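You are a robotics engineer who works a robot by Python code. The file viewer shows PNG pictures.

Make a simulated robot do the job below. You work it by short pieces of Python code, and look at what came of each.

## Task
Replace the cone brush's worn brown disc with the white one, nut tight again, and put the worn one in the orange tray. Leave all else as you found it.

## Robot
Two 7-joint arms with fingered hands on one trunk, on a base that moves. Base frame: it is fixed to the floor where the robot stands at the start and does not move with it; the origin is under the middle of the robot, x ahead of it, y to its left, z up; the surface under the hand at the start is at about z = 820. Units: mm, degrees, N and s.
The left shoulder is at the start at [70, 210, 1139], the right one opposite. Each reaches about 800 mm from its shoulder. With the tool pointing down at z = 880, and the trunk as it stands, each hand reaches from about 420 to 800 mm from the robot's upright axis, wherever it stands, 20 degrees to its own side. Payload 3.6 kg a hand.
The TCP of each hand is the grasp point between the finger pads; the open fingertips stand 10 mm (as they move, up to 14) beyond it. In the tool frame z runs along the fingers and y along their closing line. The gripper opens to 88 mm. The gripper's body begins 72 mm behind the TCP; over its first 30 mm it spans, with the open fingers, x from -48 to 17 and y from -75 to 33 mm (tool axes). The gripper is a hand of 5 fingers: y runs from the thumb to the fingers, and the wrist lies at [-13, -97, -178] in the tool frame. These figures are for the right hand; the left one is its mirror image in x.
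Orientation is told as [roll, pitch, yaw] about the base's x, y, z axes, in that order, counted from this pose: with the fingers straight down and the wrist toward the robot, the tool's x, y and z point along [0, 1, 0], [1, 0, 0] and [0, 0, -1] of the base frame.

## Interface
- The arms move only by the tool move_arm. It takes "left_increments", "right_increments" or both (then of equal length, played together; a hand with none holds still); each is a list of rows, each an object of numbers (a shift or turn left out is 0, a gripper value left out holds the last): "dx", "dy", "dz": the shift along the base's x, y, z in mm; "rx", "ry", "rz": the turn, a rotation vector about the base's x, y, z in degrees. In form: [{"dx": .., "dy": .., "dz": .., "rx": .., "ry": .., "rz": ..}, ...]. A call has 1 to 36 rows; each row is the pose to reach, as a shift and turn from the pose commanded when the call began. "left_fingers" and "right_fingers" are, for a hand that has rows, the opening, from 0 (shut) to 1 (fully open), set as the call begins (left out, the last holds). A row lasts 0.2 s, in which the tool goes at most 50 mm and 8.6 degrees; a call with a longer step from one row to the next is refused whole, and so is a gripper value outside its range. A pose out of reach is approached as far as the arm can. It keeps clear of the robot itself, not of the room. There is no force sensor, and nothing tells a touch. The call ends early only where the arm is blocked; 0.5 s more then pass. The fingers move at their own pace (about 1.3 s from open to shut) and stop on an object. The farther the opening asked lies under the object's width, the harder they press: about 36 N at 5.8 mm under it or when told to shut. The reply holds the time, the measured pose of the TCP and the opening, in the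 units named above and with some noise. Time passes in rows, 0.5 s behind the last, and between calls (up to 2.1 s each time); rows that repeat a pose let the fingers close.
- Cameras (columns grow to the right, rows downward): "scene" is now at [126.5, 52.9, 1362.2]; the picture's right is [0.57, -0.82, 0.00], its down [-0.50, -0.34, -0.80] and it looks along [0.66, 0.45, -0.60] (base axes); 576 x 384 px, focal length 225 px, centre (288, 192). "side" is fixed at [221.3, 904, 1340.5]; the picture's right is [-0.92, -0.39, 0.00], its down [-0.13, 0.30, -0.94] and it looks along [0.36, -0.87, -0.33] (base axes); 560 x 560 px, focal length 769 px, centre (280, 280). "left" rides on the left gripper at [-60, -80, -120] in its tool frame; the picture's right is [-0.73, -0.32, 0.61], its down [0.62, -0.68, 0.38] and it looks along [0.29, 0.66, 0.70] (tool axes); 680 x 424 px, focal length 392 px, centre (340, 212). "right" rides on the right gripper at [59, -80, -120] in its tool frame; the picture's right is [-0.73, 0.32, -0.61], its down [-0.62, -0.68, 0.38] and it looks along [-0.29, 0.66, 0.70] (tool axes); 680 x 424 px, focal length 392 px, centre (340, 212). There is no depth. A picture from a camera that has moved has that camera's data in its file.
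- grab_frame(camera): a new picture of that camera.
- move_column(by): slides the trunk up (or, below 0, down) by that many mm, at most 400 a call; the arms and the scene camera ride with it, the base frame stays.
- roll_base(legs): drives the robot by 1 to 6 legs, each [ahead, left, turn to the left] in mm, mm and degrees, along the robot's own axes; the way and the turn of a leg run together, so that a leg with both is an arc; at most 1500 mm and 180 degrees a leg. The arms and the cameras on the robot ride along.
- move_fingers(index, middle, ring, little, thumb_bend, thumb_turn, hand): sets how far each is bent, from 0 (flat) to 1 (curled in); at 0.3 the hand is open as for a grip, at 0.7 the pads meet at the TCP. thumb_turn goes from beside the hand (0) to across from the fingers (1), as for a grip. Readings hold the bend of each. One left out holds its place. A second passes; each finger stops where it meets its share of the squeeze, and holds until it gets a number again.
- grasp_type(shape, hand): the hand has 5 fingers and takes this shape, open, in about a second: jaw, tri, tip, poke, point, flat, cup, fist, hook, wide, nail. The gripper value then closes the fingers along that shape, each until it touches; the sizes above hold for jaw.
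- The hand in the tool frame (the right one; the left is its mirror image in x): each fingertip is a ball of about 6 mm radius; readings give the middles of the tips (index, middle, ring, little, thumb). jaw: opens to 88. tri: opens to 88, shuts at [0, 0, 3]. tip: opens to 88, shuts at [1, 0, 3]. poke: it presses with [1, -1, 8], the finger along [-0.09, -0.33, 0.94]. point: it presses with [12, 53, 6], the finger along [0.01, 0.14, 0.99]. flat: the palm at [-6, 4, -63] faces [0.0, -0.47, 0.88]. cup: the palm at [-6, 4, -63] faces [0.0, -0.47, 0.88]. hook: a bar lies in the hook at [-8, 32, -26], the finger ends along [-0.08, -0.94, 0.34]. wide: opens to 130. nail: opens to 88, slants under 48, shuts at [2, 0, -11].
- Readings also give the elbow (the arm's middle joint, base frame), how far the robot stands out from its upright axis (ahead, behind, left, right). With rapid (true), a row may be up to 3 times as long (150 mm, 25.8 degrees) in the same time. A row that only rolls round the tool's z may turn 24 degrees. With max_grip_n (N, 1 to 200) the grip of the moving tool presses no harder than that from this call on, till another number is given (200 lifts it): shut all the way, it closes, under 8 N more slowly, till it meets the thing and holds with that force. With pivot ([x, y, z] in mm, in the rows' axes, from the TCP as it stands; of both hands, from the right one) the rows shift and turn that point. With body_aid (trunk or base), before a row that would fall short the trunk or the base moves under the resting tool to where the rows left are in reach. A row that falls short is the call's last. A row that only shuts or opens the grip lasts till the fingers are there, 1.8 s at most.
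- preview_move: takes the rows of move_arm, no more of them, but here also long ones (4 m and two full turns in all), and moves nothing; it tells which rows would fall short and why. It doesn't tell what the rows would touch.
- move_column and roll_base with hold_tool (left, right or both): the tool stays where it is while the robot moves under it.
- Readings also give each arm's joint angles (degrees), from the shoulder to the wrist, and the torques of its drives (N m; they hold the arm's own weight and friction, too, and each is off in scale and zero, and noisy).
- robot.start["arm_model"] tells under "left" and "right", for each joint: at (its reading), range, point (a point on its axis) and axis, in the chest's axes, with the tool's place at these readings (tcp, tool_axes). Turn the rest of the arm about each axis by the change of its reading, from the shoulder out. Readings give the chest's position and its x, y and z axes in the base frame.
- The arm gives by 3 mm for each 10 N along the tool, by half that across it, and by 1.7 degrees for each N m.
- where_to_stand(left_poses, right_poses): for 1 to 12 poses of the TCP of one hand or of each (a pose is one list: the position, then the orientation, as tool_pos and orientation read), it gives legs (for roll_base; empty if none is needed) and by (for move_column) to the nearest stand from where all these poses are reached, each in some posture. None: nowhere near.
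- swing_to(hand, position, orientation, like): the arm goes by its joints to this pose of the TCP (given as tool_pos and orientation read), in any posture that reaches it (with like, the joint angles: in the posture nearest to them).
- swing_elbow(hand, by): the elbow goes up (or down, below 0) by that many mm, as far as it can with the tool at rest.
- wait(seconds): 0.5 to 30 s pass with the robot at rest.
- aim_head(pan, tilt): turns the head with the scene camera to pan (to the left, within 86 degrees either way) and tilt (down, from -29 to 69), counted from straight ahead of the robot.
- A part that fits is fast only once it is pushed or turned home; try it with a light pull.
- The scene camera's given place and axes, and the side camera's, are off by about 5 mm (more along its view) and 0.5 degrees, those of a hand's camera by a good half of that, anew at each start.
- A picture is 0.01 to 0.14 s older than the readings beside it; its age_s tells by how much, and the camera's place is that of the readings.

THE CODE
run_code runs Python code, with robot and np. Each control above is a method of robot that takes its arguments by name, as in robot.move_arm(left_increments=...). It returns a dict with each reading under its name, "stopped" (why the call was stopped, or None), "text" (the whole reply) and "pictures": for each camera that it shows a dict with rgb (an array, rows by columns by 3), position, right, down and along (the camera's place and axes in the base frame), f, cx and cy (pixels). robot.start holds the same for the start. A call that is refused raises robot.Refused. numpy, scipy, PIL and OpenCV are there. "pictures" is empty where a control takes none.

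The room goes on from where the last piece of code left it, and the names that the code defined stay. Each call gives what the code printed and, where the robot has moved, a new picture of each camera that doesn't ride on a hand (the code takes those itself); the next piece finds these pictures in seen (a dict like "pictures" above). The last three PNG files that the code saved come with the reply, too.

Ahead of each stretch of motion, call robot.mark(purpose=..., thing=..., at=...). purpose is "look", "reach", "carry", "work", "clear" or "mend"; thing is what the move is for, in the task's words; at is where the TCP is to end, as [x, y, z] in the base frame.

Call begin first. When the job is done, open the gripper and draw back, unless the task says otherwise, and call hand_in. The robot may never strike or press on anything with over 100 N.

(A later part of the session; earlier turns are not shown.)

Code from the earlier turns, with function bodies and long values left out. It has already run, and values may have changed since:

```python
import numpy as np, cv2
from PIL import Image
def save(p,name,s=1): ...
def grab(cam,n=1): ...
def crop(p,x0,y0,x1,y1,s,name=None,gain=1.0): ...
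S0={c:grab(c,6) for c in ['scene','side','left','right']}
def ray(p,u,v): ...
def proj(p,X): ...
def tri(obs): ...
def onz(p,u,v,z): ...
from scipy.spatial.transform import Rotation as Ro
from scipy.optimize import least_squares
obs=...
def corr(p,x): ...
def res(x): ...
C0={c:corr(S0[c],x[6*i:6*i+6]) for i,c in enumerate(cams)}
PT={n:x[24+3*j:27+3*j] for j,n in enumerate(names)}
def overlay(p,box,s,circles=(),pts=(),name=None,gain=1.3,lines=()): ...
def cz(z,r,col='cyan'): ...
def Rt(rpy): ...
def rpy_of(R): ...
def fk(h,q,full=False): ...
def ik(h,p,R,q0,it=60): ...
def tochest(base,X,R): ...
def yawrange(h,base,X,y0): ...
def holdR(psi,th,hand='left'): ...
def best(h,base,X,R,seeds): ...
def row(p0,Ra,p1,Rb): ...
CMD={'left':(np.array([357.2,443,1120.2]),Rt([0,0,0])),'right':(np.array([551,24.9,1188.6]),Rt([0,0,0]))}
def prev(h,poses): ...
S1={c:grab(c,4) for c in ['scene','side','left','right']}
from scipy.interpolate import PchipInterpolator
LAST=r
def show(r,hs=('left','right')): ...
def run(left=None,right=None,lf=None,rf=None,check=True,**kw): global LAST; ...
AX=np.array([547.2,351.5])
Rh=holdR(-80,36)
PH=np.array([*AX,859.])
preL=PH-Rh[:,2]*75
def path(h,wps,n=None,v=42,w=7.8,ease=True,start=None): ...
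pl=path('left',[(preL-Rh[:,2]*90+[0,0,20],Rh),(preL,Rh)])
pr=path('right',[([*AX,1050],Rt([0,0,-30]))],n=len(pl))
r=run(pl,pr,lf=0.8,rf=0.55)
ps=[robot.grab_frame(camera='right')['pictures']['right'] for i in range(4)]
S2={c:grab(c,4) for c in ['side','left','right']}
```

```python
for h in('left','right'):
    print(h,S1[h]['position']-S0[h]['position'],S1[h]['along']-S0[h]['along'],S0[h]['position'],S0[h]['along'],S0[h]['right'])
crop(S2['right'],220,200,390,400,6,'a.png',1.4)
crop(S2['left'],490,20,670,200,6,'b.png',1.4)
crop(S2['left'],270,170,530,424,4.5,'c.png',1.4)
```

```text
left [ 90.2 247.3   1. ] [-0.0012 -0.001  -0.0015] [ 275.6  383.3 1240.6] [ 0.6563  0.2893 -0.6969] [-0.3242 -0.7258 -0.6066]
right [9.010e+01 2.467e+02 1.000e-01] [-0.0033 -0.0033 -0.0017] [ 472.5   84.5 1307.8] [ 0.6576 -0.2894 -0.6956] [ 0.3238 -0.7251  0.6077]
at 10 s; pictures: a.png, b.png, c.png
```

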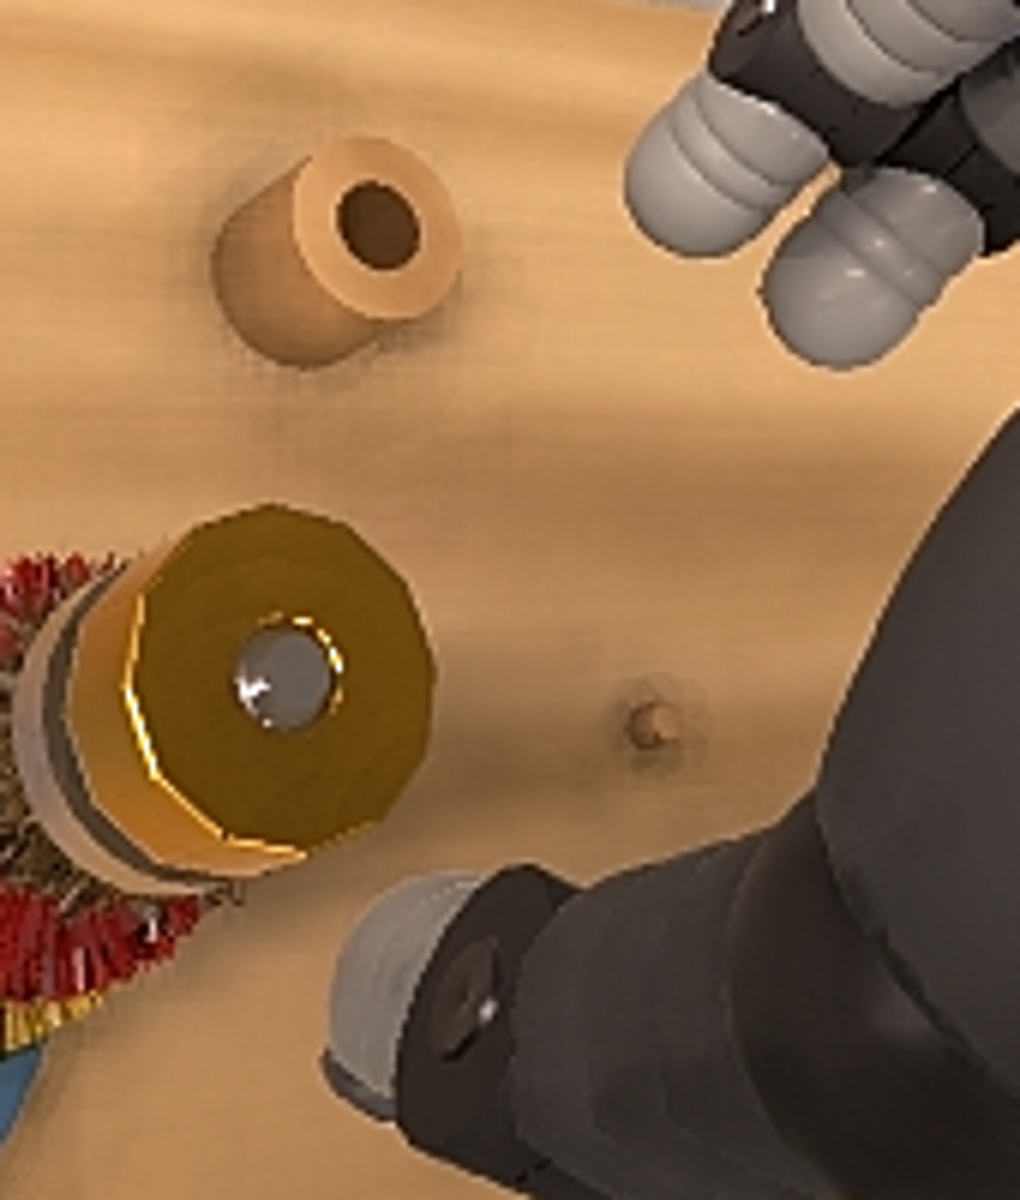

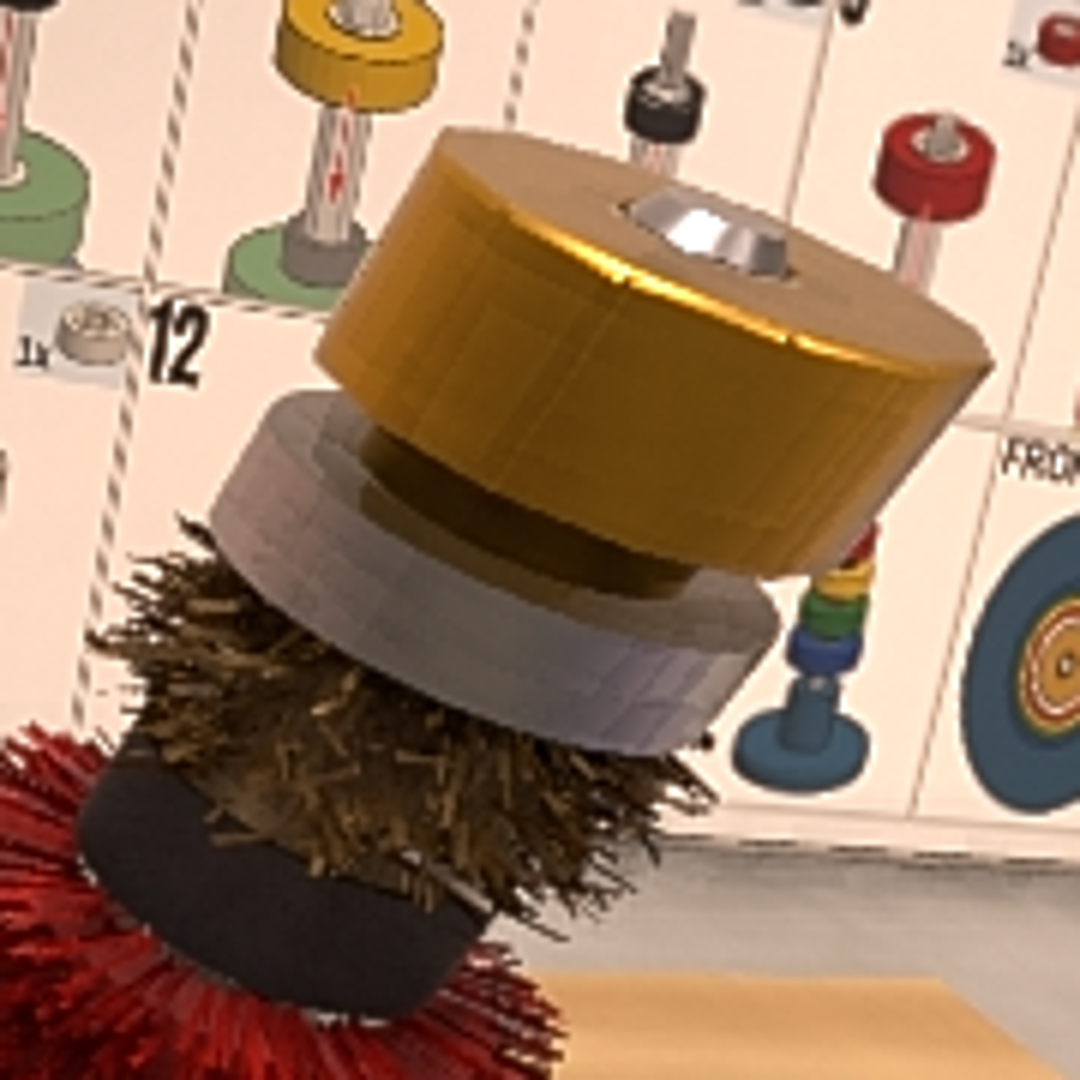

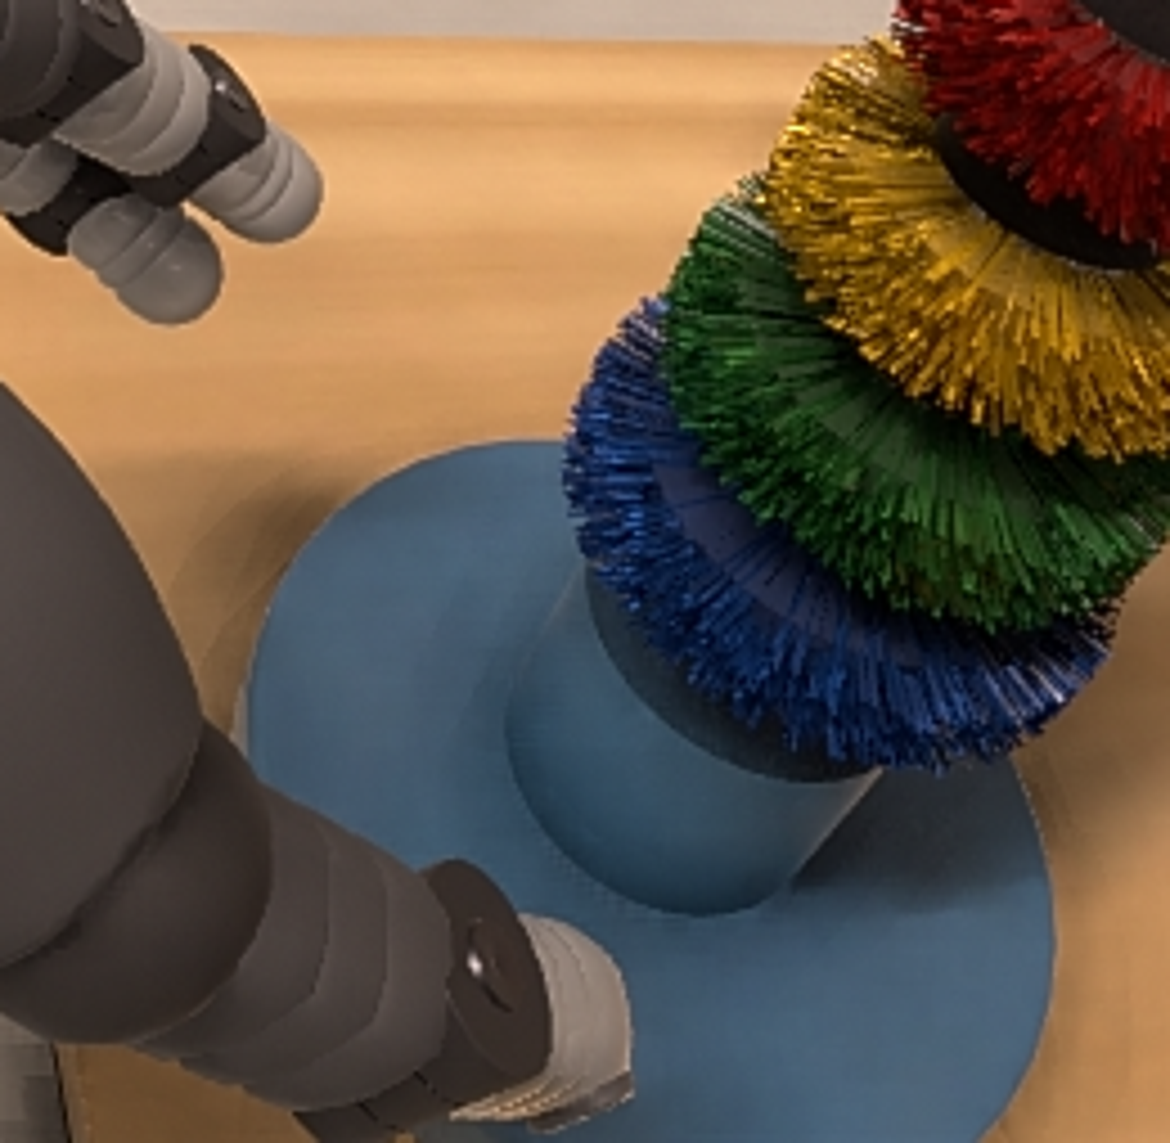

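```python
def camR(p): return np.stack([p['right'],p['down'],p['along']],1)
def orth(M): u,_,v=np.linalg.svd(M);return u@v
Mx=np.diag([-1,1,1.])
R_read=Rt([-0.1,0.1,-0.05])
cR=[R_read.T@camR(S[h]) if h=='right' else Mx@(R_read.T@camR(S[h]))@Mx for S in(S0,S1) for h in('left','right')]
NR=orth(np.mean(cR,0));print(NR.T.round(3))
NOM={'right':(np.array([59.5,-80,-120.]),NR),'left':(np.array([-59.5,-80,-120.]),Mx@NR@Mx)}
def tool_from_cam(h,p):
    R=orth(camR(p))@NOM[h][1].T;return np.array(p['position'])-R@NOM[h][0],R
def mkcam(h,tp,tR,m,f=392.4):
    Rc=tR@Ro.from_rotvec(m[3:6],degrees=True).as_matrix()@NOM[h][1]
    return dict(position=tp+tR@(NOM[h][0]+m[:3]),right=Rc[:,0],down=Rc[:,1],along=Rc[:,2],f=f,cx=340.,cy=212.)
def toolest(h,p,r):
    a,Ra=tool_from_cam(h,p);return (a+np.array(r[h+'_tool_pos']))/2,orth(Ra+Rt(r[h+'_orientation']))
VIEWS={}
for h in('left','right'):
    VIEWS[h+'0']=dict(h=h,pose=toolest(h,S0[h],robot.start),obs={n:o[h] for n,o in obs.items() if h in o})
    VIEWS[h+'2']=dict(h=h,pose=toolest(h,S2[h],LAST),obs={})
    VIEWS[h+'1']=dict(h=h,pose=tool_from_cam(h,S1[h]),obs={})
VIEWS['left0']['obs'].update(bc_bl=(385,151),peg5=(678,59))
VIEWS['right2']['obs']={'nut':(267.1,313.4),'holder':(220+379/6,200+225/6),'peg1':(220+659/6,200+722/6),'sheet_l':(278.7,147.5),'bc_bl':(63,161)}
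VIEWS['left2']['obs']={'nut':(607.8,60),'sheet_l':(435,147.5),'peg1':(596,296),'peg2':(648.5,289)}
VIEWS['right1']['obs']={'holder':(227/1.5,552/1.5),'sheet_l':(332/1.5,421/1.5),'bc_bl':(14/1.5,351/1.5)}
VIEWS['left1']['obs']={'bc_bl':(867/1.5,85/1.5)}
del VIEWS['left0']['obs']['peg5']
TIPOBS=[('right',[7.0,29.7,3.3],(336.2,230.8)),('right',[-7.2,29.7,3.9],(359.7,248.8)),('left',[-7.2,40.6,3.5],(330,211.8)),('left',[7.1,41.3,3.4],(307.8,230.2))]
FIX={'side':{n:o['side'] for n,o in obs.items() if 'side' in o},'scene':{n:o['scene'] for n,o in obs.items() if 'scene' in o}}
PT['bc_bl']=np.array([697,444,828.])
def bundle():
    global MOUNT,C0,PT,VC
    vn=list(VIEWS);names=list(PT)
    x0=np.concatenate([np.zeros(24+6*len(vn))]+[PT[n] for n in names]);o=24+6*len(vn)
    def un(x):
        M={'left':x[:6],'right':x[6:12]};F={'side':corr(S0['side'],x[12:18]),'scene':corr(S0['scene'],x[18:24])}
        V={}
        for i,k in enumerate(vn):
            v=VIEWS[k];d=x[24+6*i:30+6*i]
            V[k]=mkcam(v['h'],v['pose'][0]+d[:3],Ro.from_rotvec(d[3:],degrees=True).as_matrix()@v['pose'][1],M[v['h']])
        return M,F,V,{n:x[o+3*j:o+3*j+3] for j,n in enumerate(names)}
    def res(x):
        M,F,V,Pt=un(x)
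        r=[x[:12]/np.array(([2]*3+[.25]*3)*2),x[12:24]/np.array(([4]*3+[.4]*3)*2),x[24:o]/np.array(([.5]*3+[.12]*3)*len(vn))]
        for k in vn:
            for n,uv in VIEWS[k]['obs'].items(): r.append((proj(V[k],Pt[n])-uv)/.6)
        for k in F:
            for n,uv in FIX[k].items(): r.append((proj(F[k],Pt[n])-uv)/.6)
        for h,X,uv in TIPOBS: r.append((proj(mkcam(h,np.zeros(3),np.eye(3),M[h]),X)-uv)/1.3)
        return np.concatenate(r)
    s=least_squares(res,x0,loss='soft_l1');M,F,V,Pt=un(s.x)
    MOUNT=M;C0.update(F);PT=Pt;VC=V
    print({h:m.round(2) for h,m in M.items()},'cost',round(s.cost,1))
    for i,k in enumerate(vn): print(k,s.x[24+6*i:30+6*i].round(2),{n:(proj(V[k],Pt[n])-uv).round(1).tolist() for n,uv in VIEWS[k]['obs'].items()})
    print([(proj(mkcam(h,np.zeros(3),np.eye(3),M[h]),X)-uv).round(1).tolist() for h,X,uv in TIPOBS])
    print({n:p.round(1).tolist() for n,p in Pt.items()})
bundle()
for h in('left','right'):print(h,VIEWS[h+'2']['pose'][0],rpy_of(VIEWS[h+'2']['pose'][1]))
ax=PT['nut'][:2];zt=PT['nut'][2]
cs=[cz(zt,14),cz(zt-11,14),cz(zt-15,14,'lime'),cz(zt-21,14,'lime'),cz(zt-33,11.5,'magenta'),cz(zt-41,11.5,'white'),cz(zt-160,52),cz(zt-160,20,'red'),cz(zt-128,20,'red')]
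overlay({**VC['left2'],'rgb':S2['left']['rgb']},(300,20,680,424),3.2,cs,name='a.png')
overlay({**VC['right2'],'rgb':S2['right']['rgb']},(70,270,310,424),5,cs,name='b.png')
```

```text
[[-0.726  0.323 -0.607]
 [-0.624 -0.681  0.383]
 [-0.29   0.657  0.696]]
{'left': array([-2.73, -0.54, -0.51, -0.06, -0.39,  0.08]), 'right': array([ 0.91,  2.68, -0.07,  0.07,  0.05, -0.11])} cost 16.0
left0 [-0.14  0.01 -0.02 -0.01  0.01  0.02] {'nut': [0.2, 0.3], 'holder': [0.3, -0.2], 'peg1': [-0.1, -0.1], 'peg2': [-0.1, -0.3], 'bc_fl': [-0.0, -0.0], 'sheet_l': [0.4, 0.2], 't1': [-0.1, -0.1], 't2': [0.1, 0.0], 't3': [-0.1, -0.1], 'bc_bl': [-0.7, 1.1]}
left2 [-0.06 -0.06 -0.04  0.02 -0.01 -0.07] {'nut': [-0.0, -0.0], 'sheet_l': [0.4, -0.1], 'peg1': [-0.0, 0.1], 'peg2': [-0.1, 0.1]}
left1 [ 0.13 -0.03  0.12 -0.04 -0.08  0.02] {'bc_bl': [-0.1, -0.3]}
right0 [-0.08  0.07 -0.01  0.02  0.03 -0.03] {'white': [-0.1, -0.1], 'peg2': [-0.2, 0.2], 'peg3': [-0.1, 0.0], 'peg4': [0.1, -0.1], 'bc_br': [-0.0, -0.3], 'sheet_l': [0.1, 0.0], 'sheet_r': [0.0, 0.5]}
right2 [ 0.09  0.02 -0.   -0.    0.02  0.05] {'nut': [0.0, -0.1], 'holder': [-0.2, -0.0], 'peg1': [0.3, -0.1], 'sheet_l': [-0.2, -0.1], 'bc_bl': [0.0, 0.1]}
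right1 [ 0.04  0.   -0.09 -0.01 -0.01  0.  ] {'holder': [-0.2, -0.1], 'sheet_l': [-0.2, -0.2], 'bc_bl': [0.3, 0.2]}
[[0.9, -1.0], [-0.3, 0.8], [0.1, 0.2], [-0.0, -0.5]]
{'nut': [547.2, 350.8, 1001.7], 'holder': [654.2, 257.2, 859.3], 'white': [530.7, 72.0, 842.6], 'peg1': [581.8, 188.7, 836.6], 'peg2': [589.1, 128.7, 836.4], 'peg3': [596.0, 69.4, 836.1], 'peg4': [602.6, 10.1, 835.9], 'bc_fl': [419.9, 409.1, 828.1], 'bc_br': [753.6, -33.1, 828.9], 'bc_fr': [477.2, -64.2, 831.4], 'sheet_l': [788.4, 239.8, 822.8], 'sheet_r': [825.9, -176.9, 824.9], 't1': [908.0, 432.9, 854.9], 't2': [890.1, 587.5, 851.4], 't3': [774.4, 566.7, 856.6], 'bc_bl': [698.0, 442.5, 828.7]}
left [535.30836706 410.41524655 903.43106258] [-53.94761637   0.19405011  10.06986896]
right [ 545.48695542  350.06193227 1050.92829389] [ -0.32658483  -0.03313418 -29.84179309]
at 10 s; pictures: a.png, b.png
```

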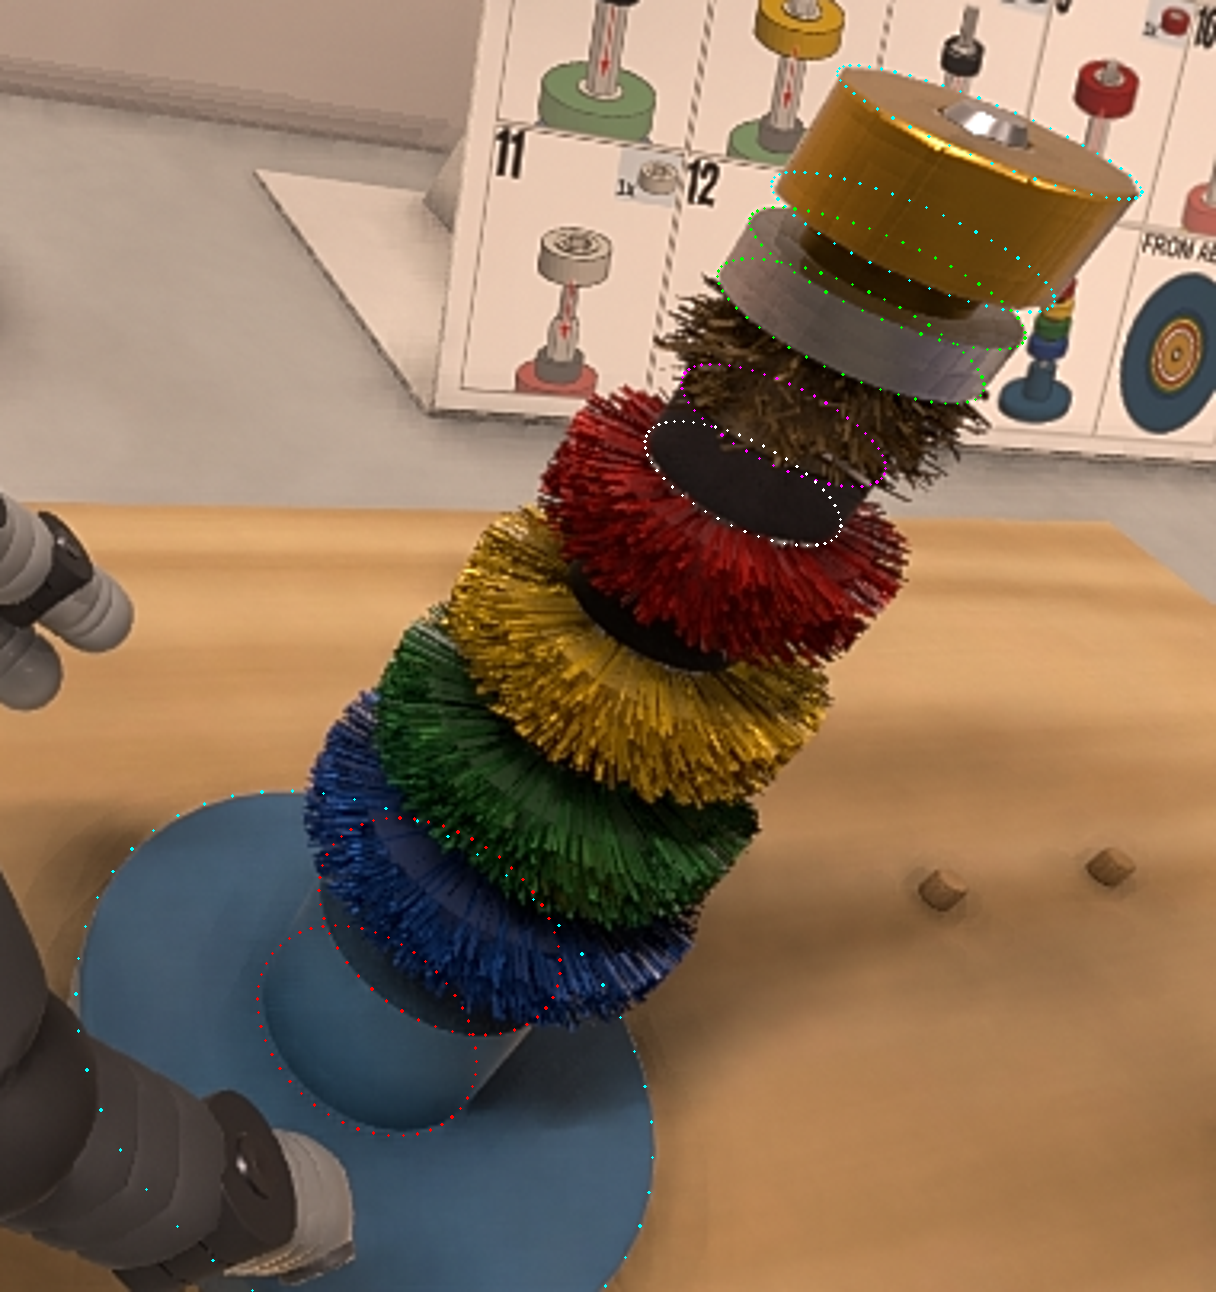

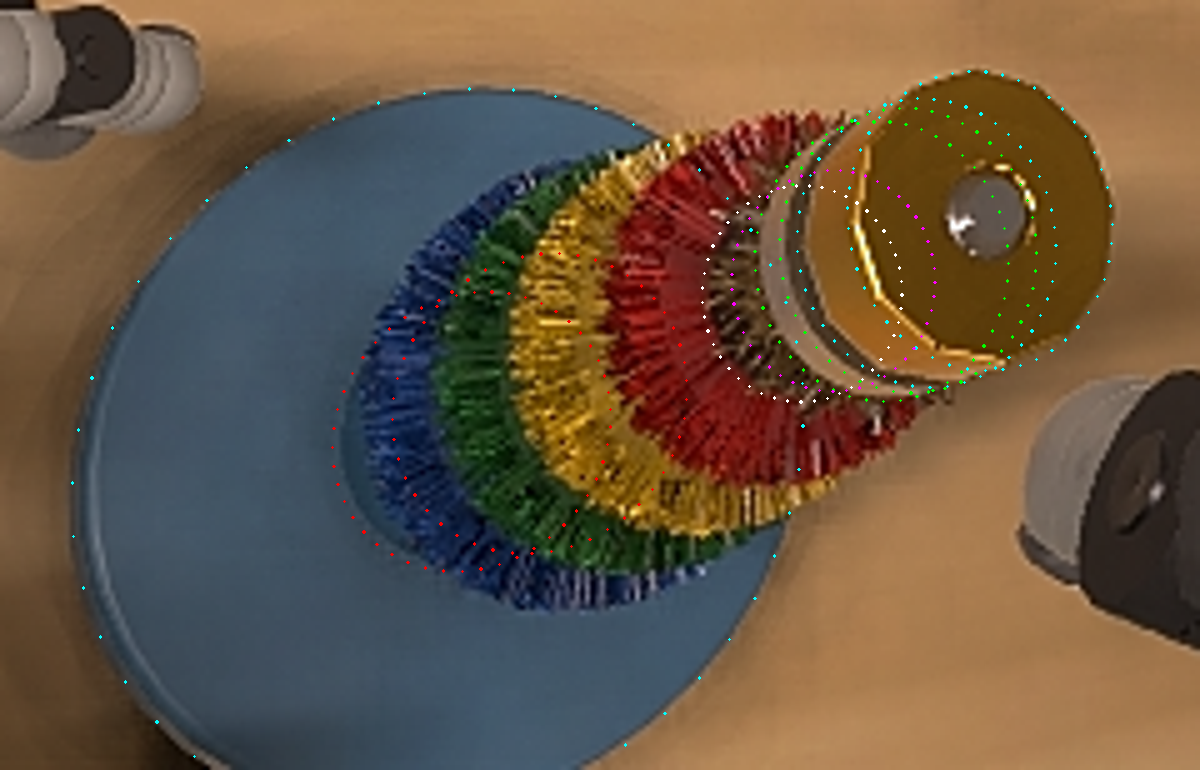

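```python
AX=PT['nut'][:2].copy();ZT=PT['nut'][2]
for h in CMD: CMD[h]=(VIEWS[h+'2']['pose'][0].copy(),CMD[h][1])
PH=np.array([*AX,860.5])-3*Rh[:,2]
ZN=ZT-5.2+3.3
pl=path('left',[(PH,Rh)],n=6);pr=path('right',[([*AX,ZN],Rt([0,0,-30]))],n=6)
robot.mark(purpose='reach',thing='cone brush stand (left hand) and nut (right hand)',at=[*map(float,AX),float(ZN)])
r=run(pl,pr,rf=0.48);show(r)
def hc(h,n=3):
    p=grab(h,n);tp,tR=toolest(h,p,LAST);c=mkcam(h,tp,tR,MOUNT[h]);c['rgb']=p['rgb'];c['tool']=(tp,tR);return c
def sidec(n=3): return {**C0['side'],'rgb':grab('side',n)['rgb']}
def tipsW(h,tool=None):
    tp,tR=tool or (np.array(LAST[h+'_tool_pos']),Rt(LAST[h+'_orientation']))
    return np.array([tp+tR@np.array(t) for t in LAST[h+'_fingertips']])[[0,1,4]]
cl,cr,cs_=hc('left'),hc('right'),sidec()
overlay(cl,(0,0,680,424),2,[cz(844,52),cz(844,20,'red'),cz(874,20,'red')],name='a.png')
overlay(cr,(220,190,440,380),5,[cz(ZT,14),cz(ZT-11,14)],name='b.png')
overlay(cs_,(130,340,260,470),8,[cz(ZT,14),cz(ZT-11,14)],[(t,'red') for t in tipsW('right',cr['tool'])],name='c.png')
print(tipsW('left',cl['tool']),tipsW('right',cr['tool']))
```

```text
left pos [545.8, 352.7, 863.0] cmd [546.8 353.2 862.3] ori [-54.0, 0.1, 10.0] open 70.3 
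   tips [[-7.2, 40.2, 4.1], [7.1, 41.8, 3.2], [0.0, -41.6, 1.0]] 
   q [26.0, 61.7, -56.0, 127.2, 16.4, -31.2, 109.7] 
   tau [6.6, 5.52, 4.8, 4.27, -0.11, 0.49, -0.16]
right pos [547.0, 351.1, 1000.9] cmd [547.2 350.8 999.8] ori [-0.4, 0.0, -29.8] open 42.0 
   tips [[6.6, 27.0, 2.9], [-7.5, 28.2, 3.9], [0.8, -27.6, 2.1]] 
   q [126.3, -11.9, -115.9, 91.6, 96.3, -80.7, 125.5] 
   tau [9.16, 4.96, 5.35, -4.42, -0.38, -0.32, 0.02]
t 11.6 chest [92.5, 248.6, 1137.7] stopped None
[[586.6260211  352.67422253 866.6766485 ]
 [586.59734261 361.94759661 855.63745873]
 [504.88666488 345.14672096 862.84202134]] [[573.37494684 343.12288533 997.85283077]
 [567.40916733 330.28352789 996.95262218]
 [523.10945465 365.21686489 998.67524288]]
at 12 s; pictures: scene, side, a.png, b.png, c.png
```

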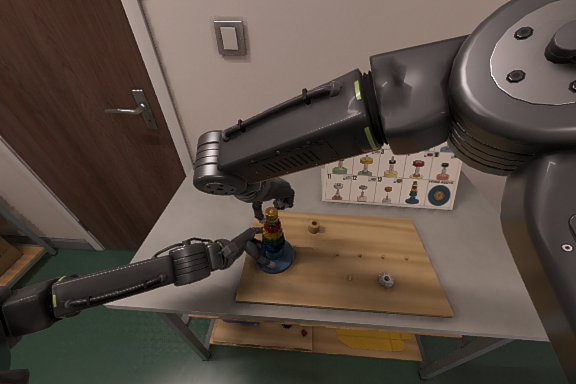

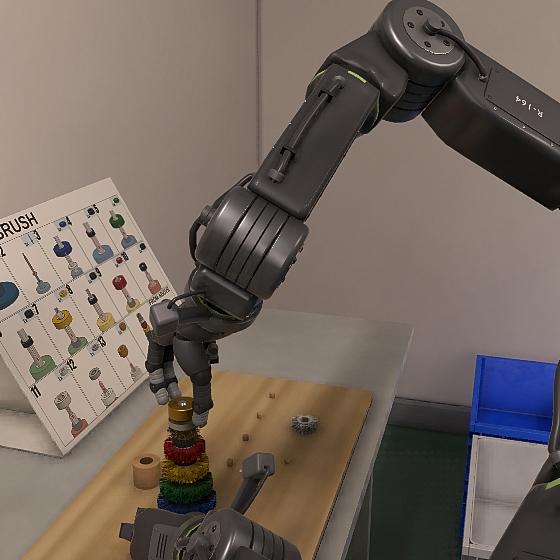

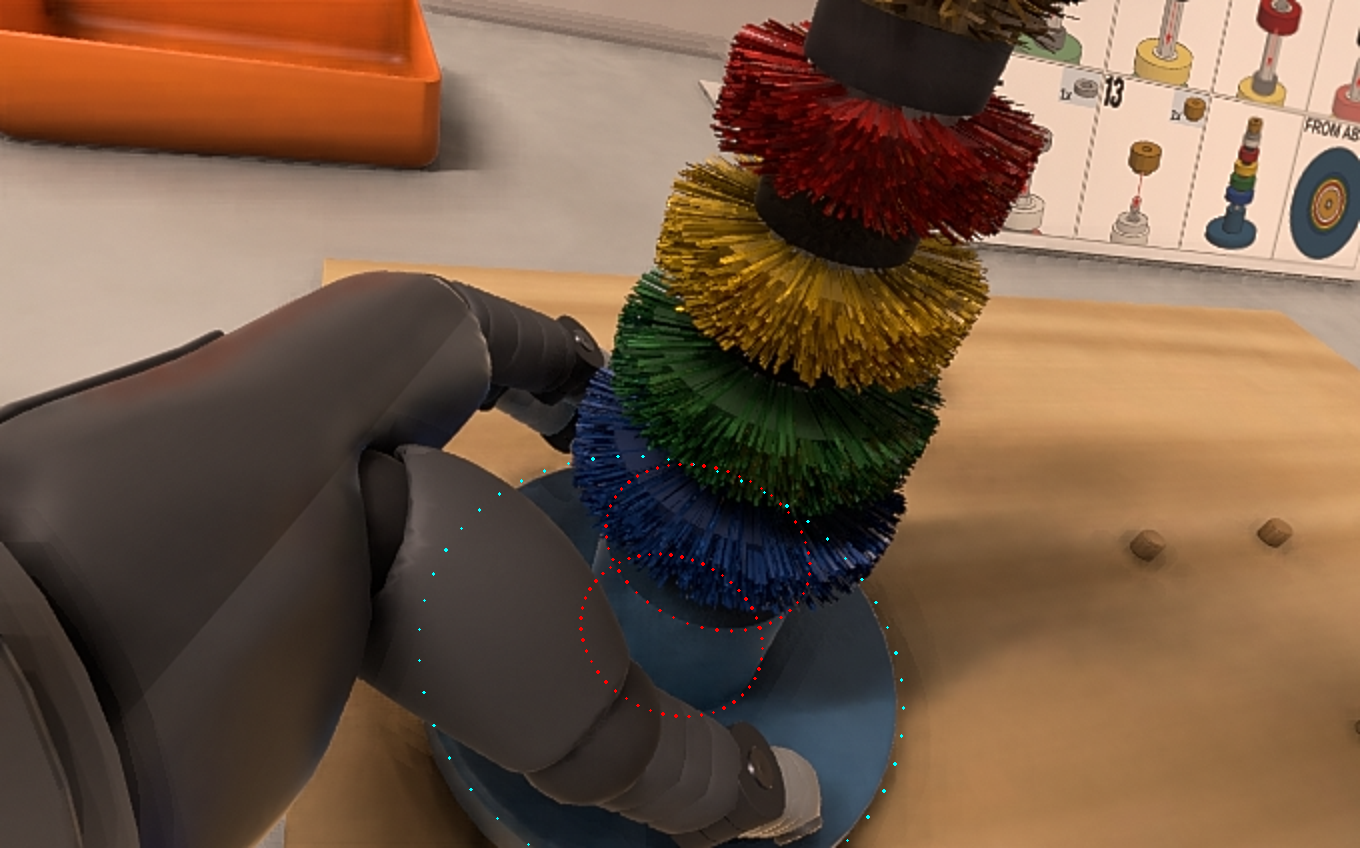

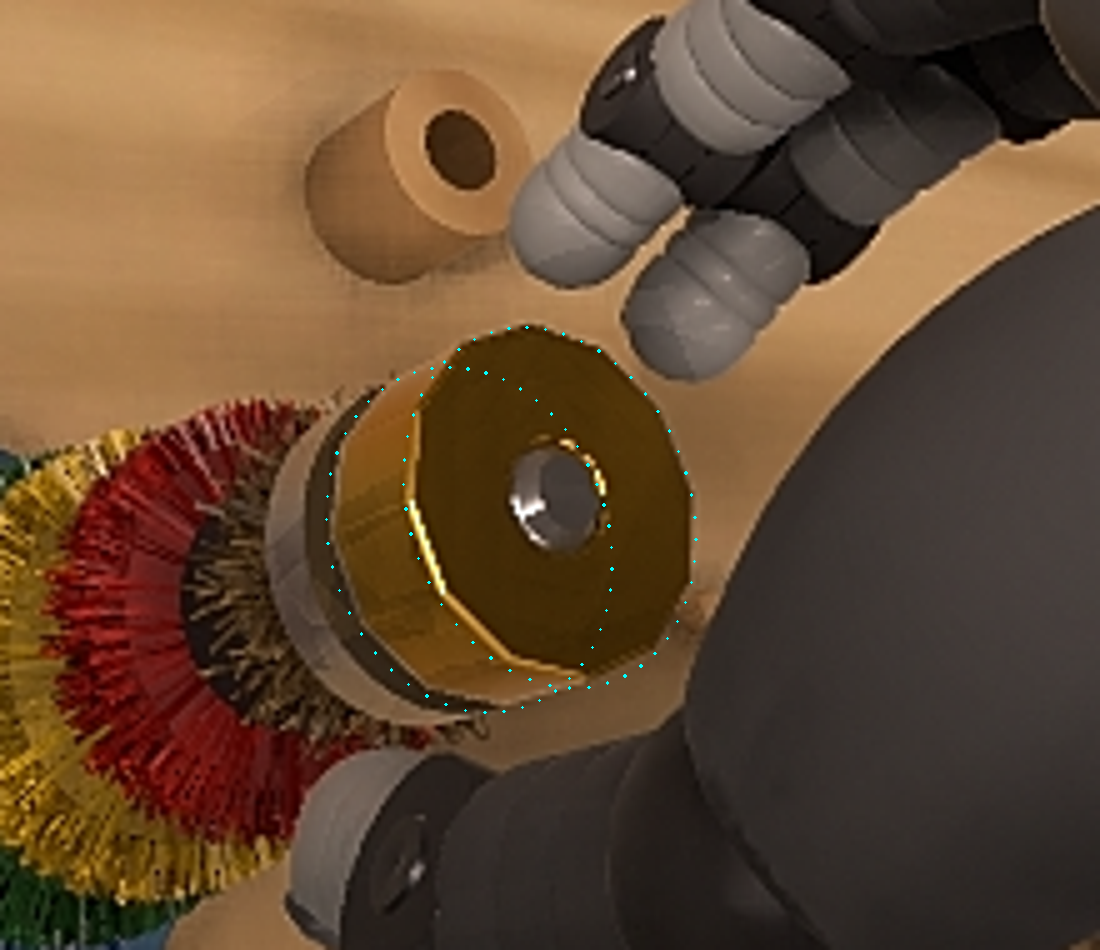

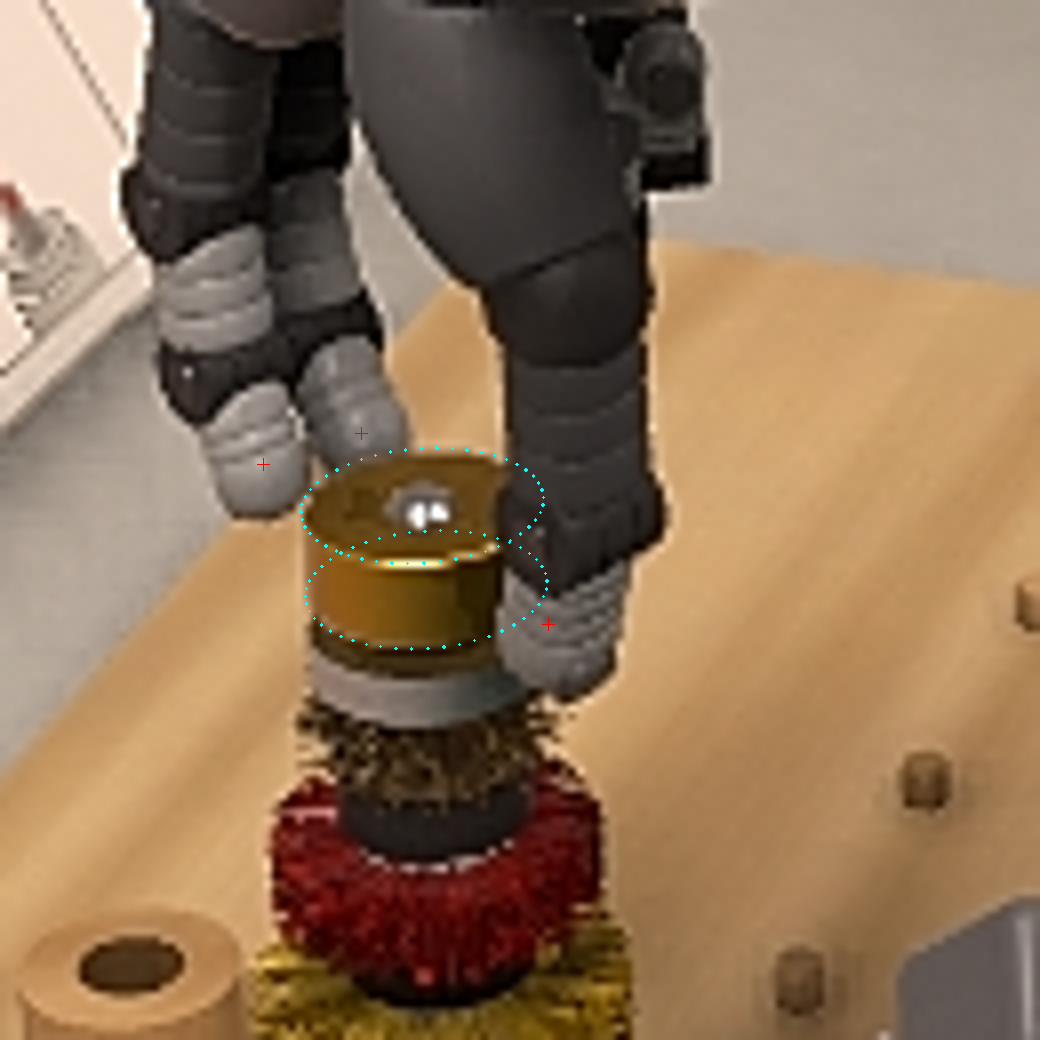

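```python
robot.mark(purpose='reach',thing='cone brush stand (left hand) and nut (right hand)',at=[*map(float,AX),float(ZN)])
r=run([CMD['left']],[(CMD['right'][0]+[0,0,-0.5],CMD['right'][1])],lf=0,rf=0);show(r)
def look(name_prefix=''):
    global cl,cr,cs_
    cl,cr,cs_=hc('left'),hc('right'),sidec()
    a=overlay(cr,(220,190,440,380),3.5,gain=1.5);b=overlay(cs_,(130,360,240,470),6,gain=1.4);c=overlay(cl,(220,0,680,424),1.57)
    im=Image.new('RGB',(a.width+b.width,a.height));im.paste(a,(0,0));im.paste(b,(a.width,0));im.save('a.png');c.save('b.png')
cl0=cl
look()
```

```text
left pos [545.8, 352.0, 862.6] cmd [546.8 353.2 862.3] ori [-54.0, 0.1, 10.0] open 30.0 
   tips [[-8.0, 23.1, 2.9], [6.4, 24.0, 2.8], [0.3, -22.6, 1.7]] 
   q [26.0, 61.6, -56.0, 127.2, 16.3, -31.3, 109.7] 
   tau [6.68, 6.22, 5.77, 4.3, -0.24, 0.3, -0.13]
right pos [547.3, 350.2, 1000.8] cmd [547.2 350.8 999.3] ori [-0.4, 0.0, -29.8] open 13.2 
   tips [[8.4, 15.2, 2.7], [-8.3, 11.9, 2.5], [1.0, -16.1, 1.5]] 
   q [126.2, -12.0, -116.0, 91.6, 96.2, -80.6, 125.6] 
   tau [9.37, 4.88, 5.49, -4.86, -0.41, -0.35, -0.05]
t 13.7 chest [93.5, 248.3, 1139.3] stopped None
at 14 s; pictures: scene, side, a.png, b.png
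```

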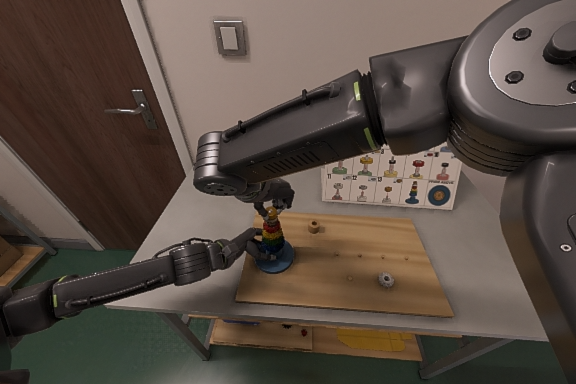

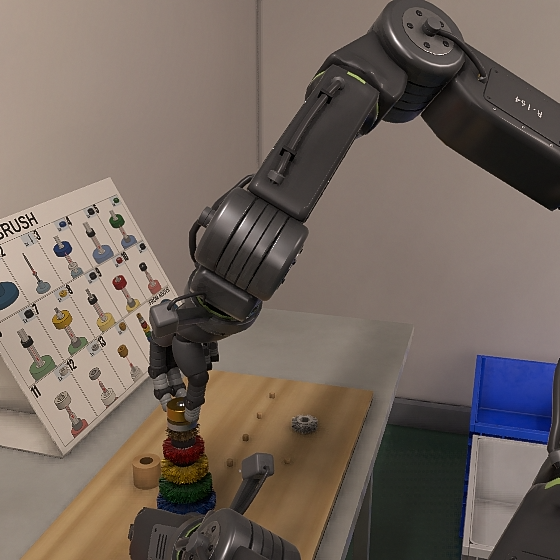

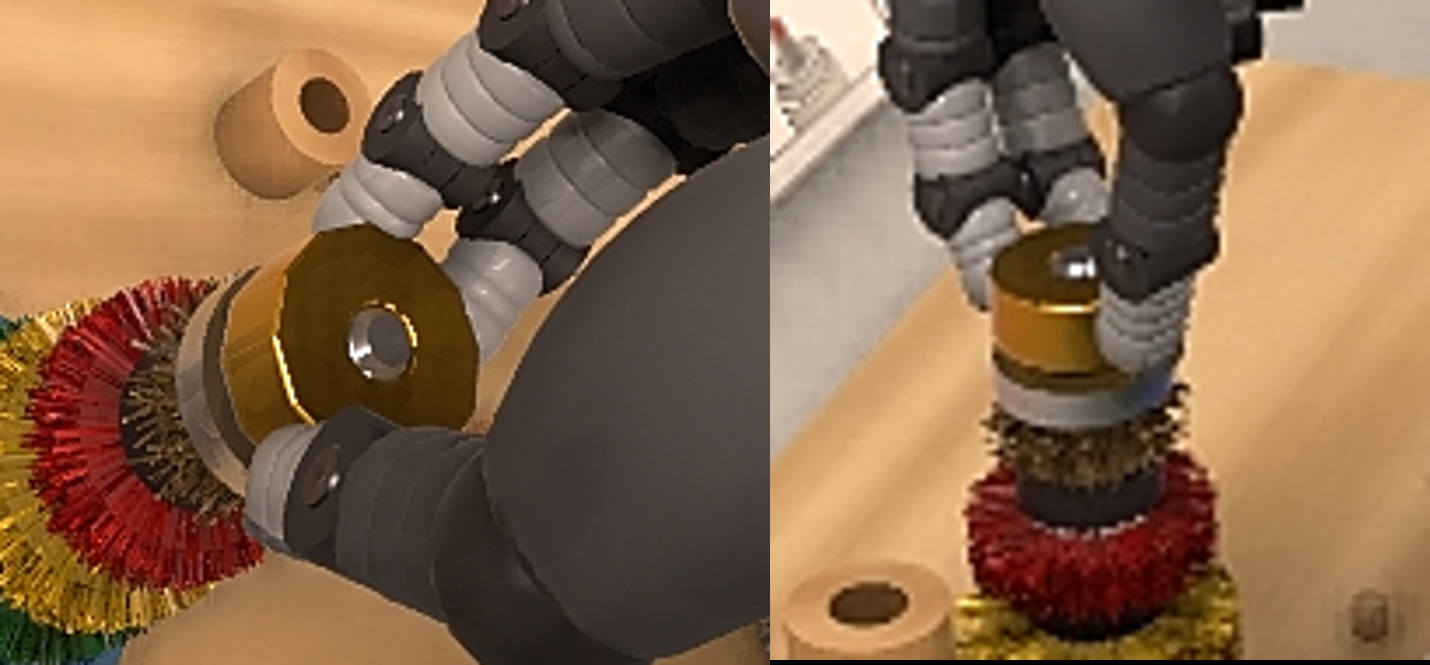

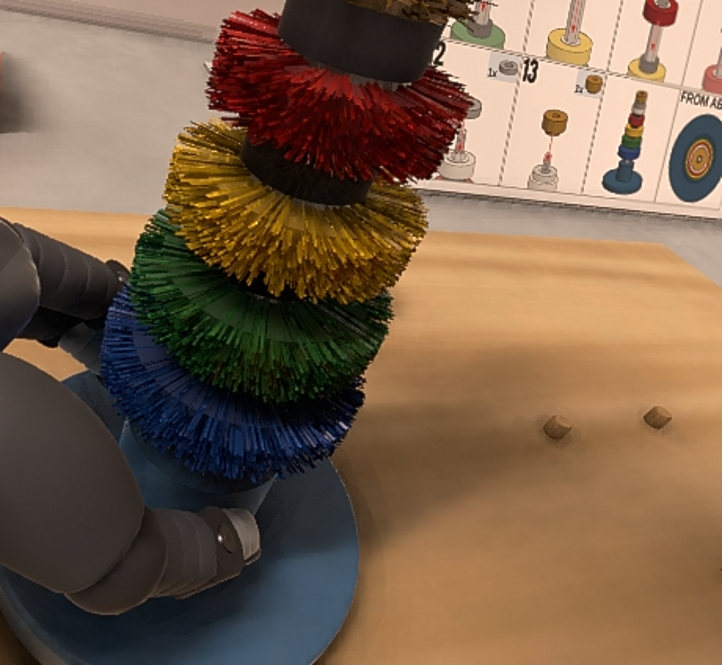

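```python
def intool(h,u,v,z):
    return onz(mkcam(h,np.zeros(3),np.eye(3),MOUNT[h]),u,v,z)
print('nut in tool',intool('right',330.4,289.8,-1),intool('right',328.6,288,-1))
YAW=-30
def turn(to,steps=None,dz=0,w=20,**kw):
    global YAW
    p0=CMD['right'][0];d=to-YAW
    if steps is None:
        m=int(np.ceil(abs(d)/w+0.9));wt=np.ones(m);wt[0]=.55;wt[-1]=.55;steps=np.cumsum(wt)/wt.sum()
    rows=[(p0+[0,0,dz*s],Rt([0,0,YAW+d*s])) for s in steps]
    r=run(None,rows,**kw);YAW=to;return r
cl1=cl
robot.mark(purpose='work',thing='nut',at=[*map(float,AX),float(ZN)])
r=turn(10,steps=[.1,.25,.45,.7,1]);show(r);look()
```

```text
nut in tool [ 0.81782466  0.35421286 -1.        ] [ 1.83048084  0.49941923 -1.        ]
left pos [547.2, 351.4, 865.0] cmd [546.8 353.2 862.3] ori [-54.1, -0.3, 9.7] open 28.3 
   tips [[-4.0, 23.0, 3.2], [11.8, 22.8, 2.5], [1.9, -22.1, 2.4]] 
   q [25.9, 61.7, -56.0, 127.0, 16.2, -30.7, 109.6] 
   tau [4.59, 7.45, 3.87, 1.85, -0.07, -0.47, -0.13]
right pos [545.8, 350.0, 999.4] cmd [547.2 350.8 999.3] ori [-0.2, -0.1, 9.7] open 13.2 
   tips [[8.0, 13.8, 2.6], [-8.6, 11.3, 2.6], [0.0, -15.7, 1.8]] 
   q [120.1, 2.7, -110.5, 105.7, 75.7, -66.6, 98.9] 
   tau [9.22, 2.22, 7.02, -2.79, -0.35, 0.44, -0.08]
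t 15.3 chest [93.1, 247.9, 1140.6] stopped None
at 15 s; pictures: scene, side, a.png, b.png
```

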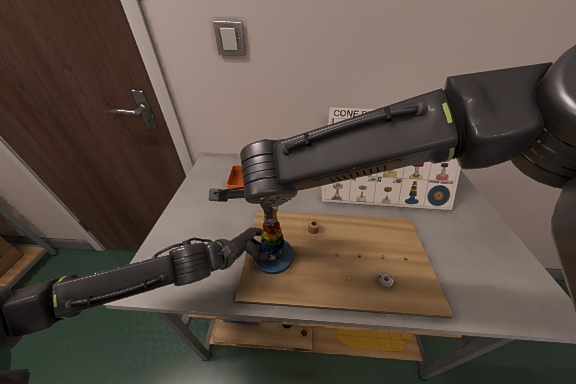

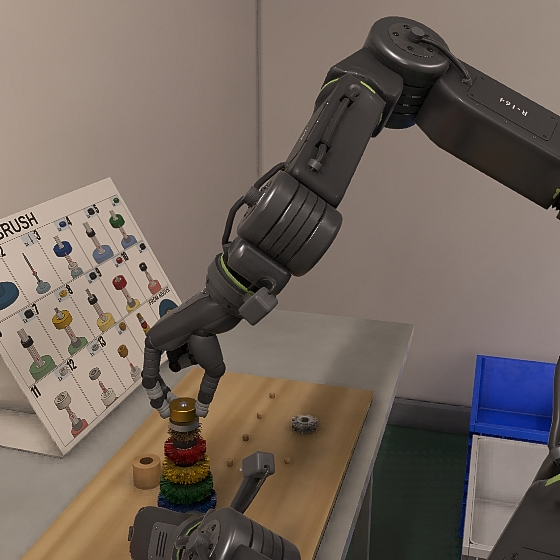

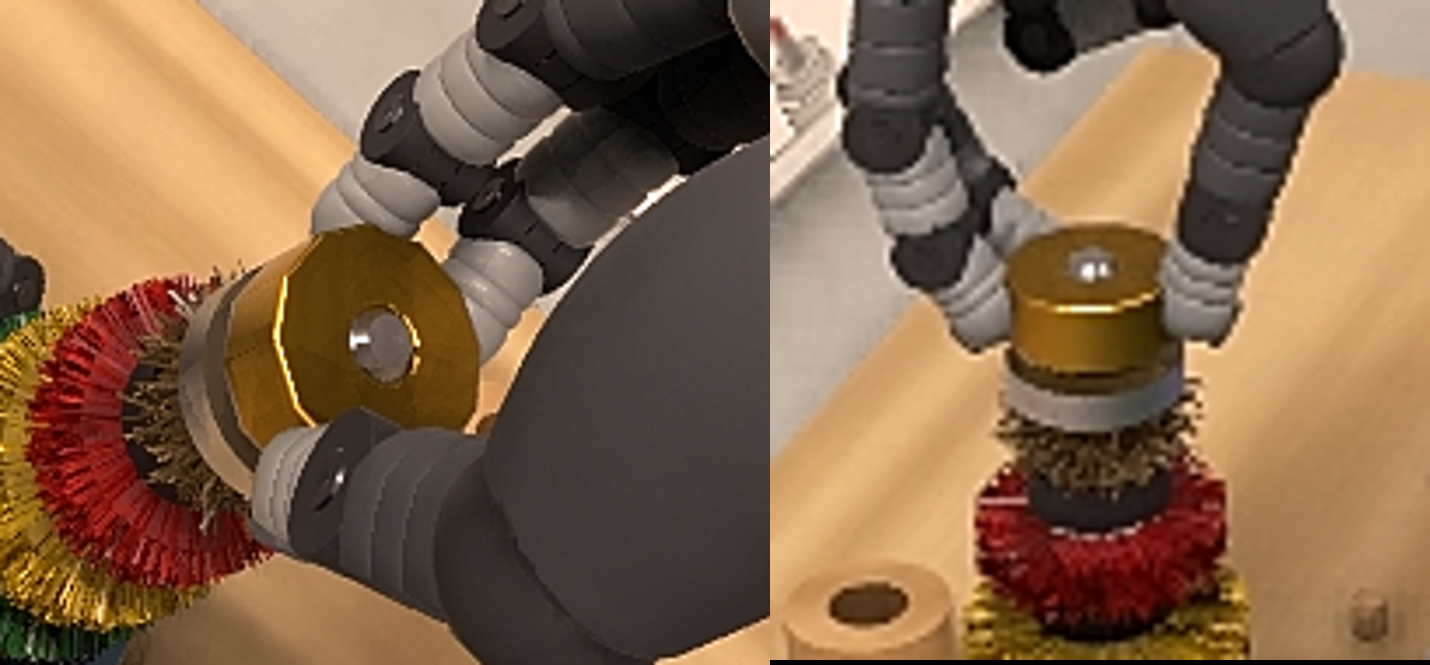

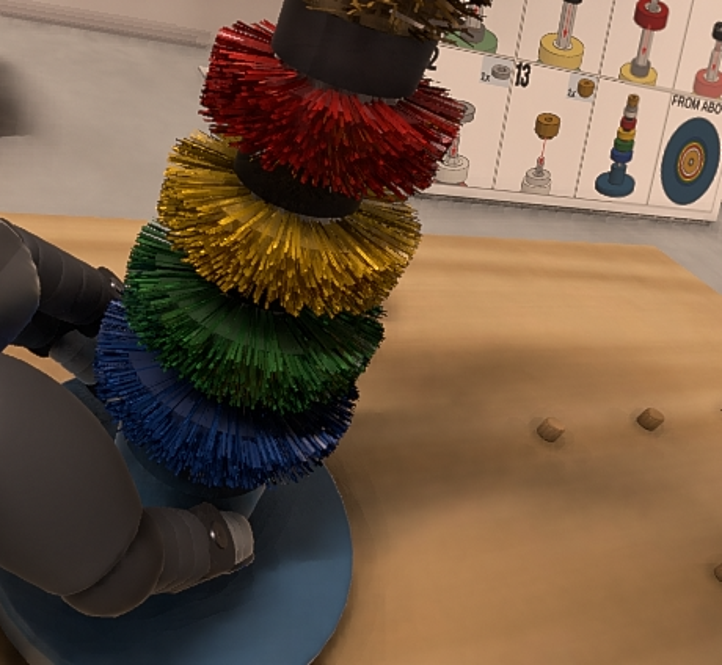

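```python
CN=np.array([1.8,0.4,0])
def nutpose(yaw,z,c=None,ax_=None):
    R=Rt([0,0,yaw]);c=CN if c is None else c;a=AX if ax_ is None else ax_
    return (np.array([a[0],a[1],z])-R@c,R)
def turn(to,steps=None,dz=0,w=20,**kw):
    global YAW
    p0,Ra=CMD['right'];d=to-YAW;e0=p0-nutpose(YAW,p0[2])[0]
    if steps is None:
        m=int(np.ceil(abs(d)/w+0.9));wt=np.ones(m);wt[0]=.55;wt[-1]=.55;steps=np.cumsum(wt)/wt.sum()
    rows=[]
    for s in steps:
        p,R=nutpose(YAW+d*s,p0[2]+dz*s);rows.append((p+e0*(1-s),R))
    r=run(None,rows,**kw);YAW=to;return r
try:
    r=turn(140,dz=0.7,w=16);show(r);look()
except Exception as e: print(e)
```

```text
left pos [545.2, 352.3, 861.2] cmd [546.8 353.2 862.3] ori [-53.9, 0.4, 10.1] open 26.2 
   tips [[-7.6, 22.9, 2.8], [3.3, 23.1, 2.4], [0.8, -21.8, 1.7]] 
   q [25.7, 61.5, -56.1, 126.8, 16.2, -31.2, 109.9] 
   tau [6.2, 6.14, 5.36, 4.84, -0.37, 0.48, -0.33]
right pos [547.9, 352.1, 1002.1] cmd [ 548.7  352.  1000. ] ori [0.0, -0.1, 140.1] open 12.4 
   tips [[6.6, 14.0, 3.6], [-6.9, 13.3, 3.4], [-3.2, -15.6, 1.7]] 
   q [98.6, 2.3, -96.5, 65.1, 136.9, -81.1, -81.5] 
   tau [13.23, 0.54, 6.32, -2.27, 0.02, -0.29, -0.1]
t 18.0 chest [94.0, 248.7, 1141.4] stopped None
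at 18 s; pictures: scene, side, a.png, b.png
```

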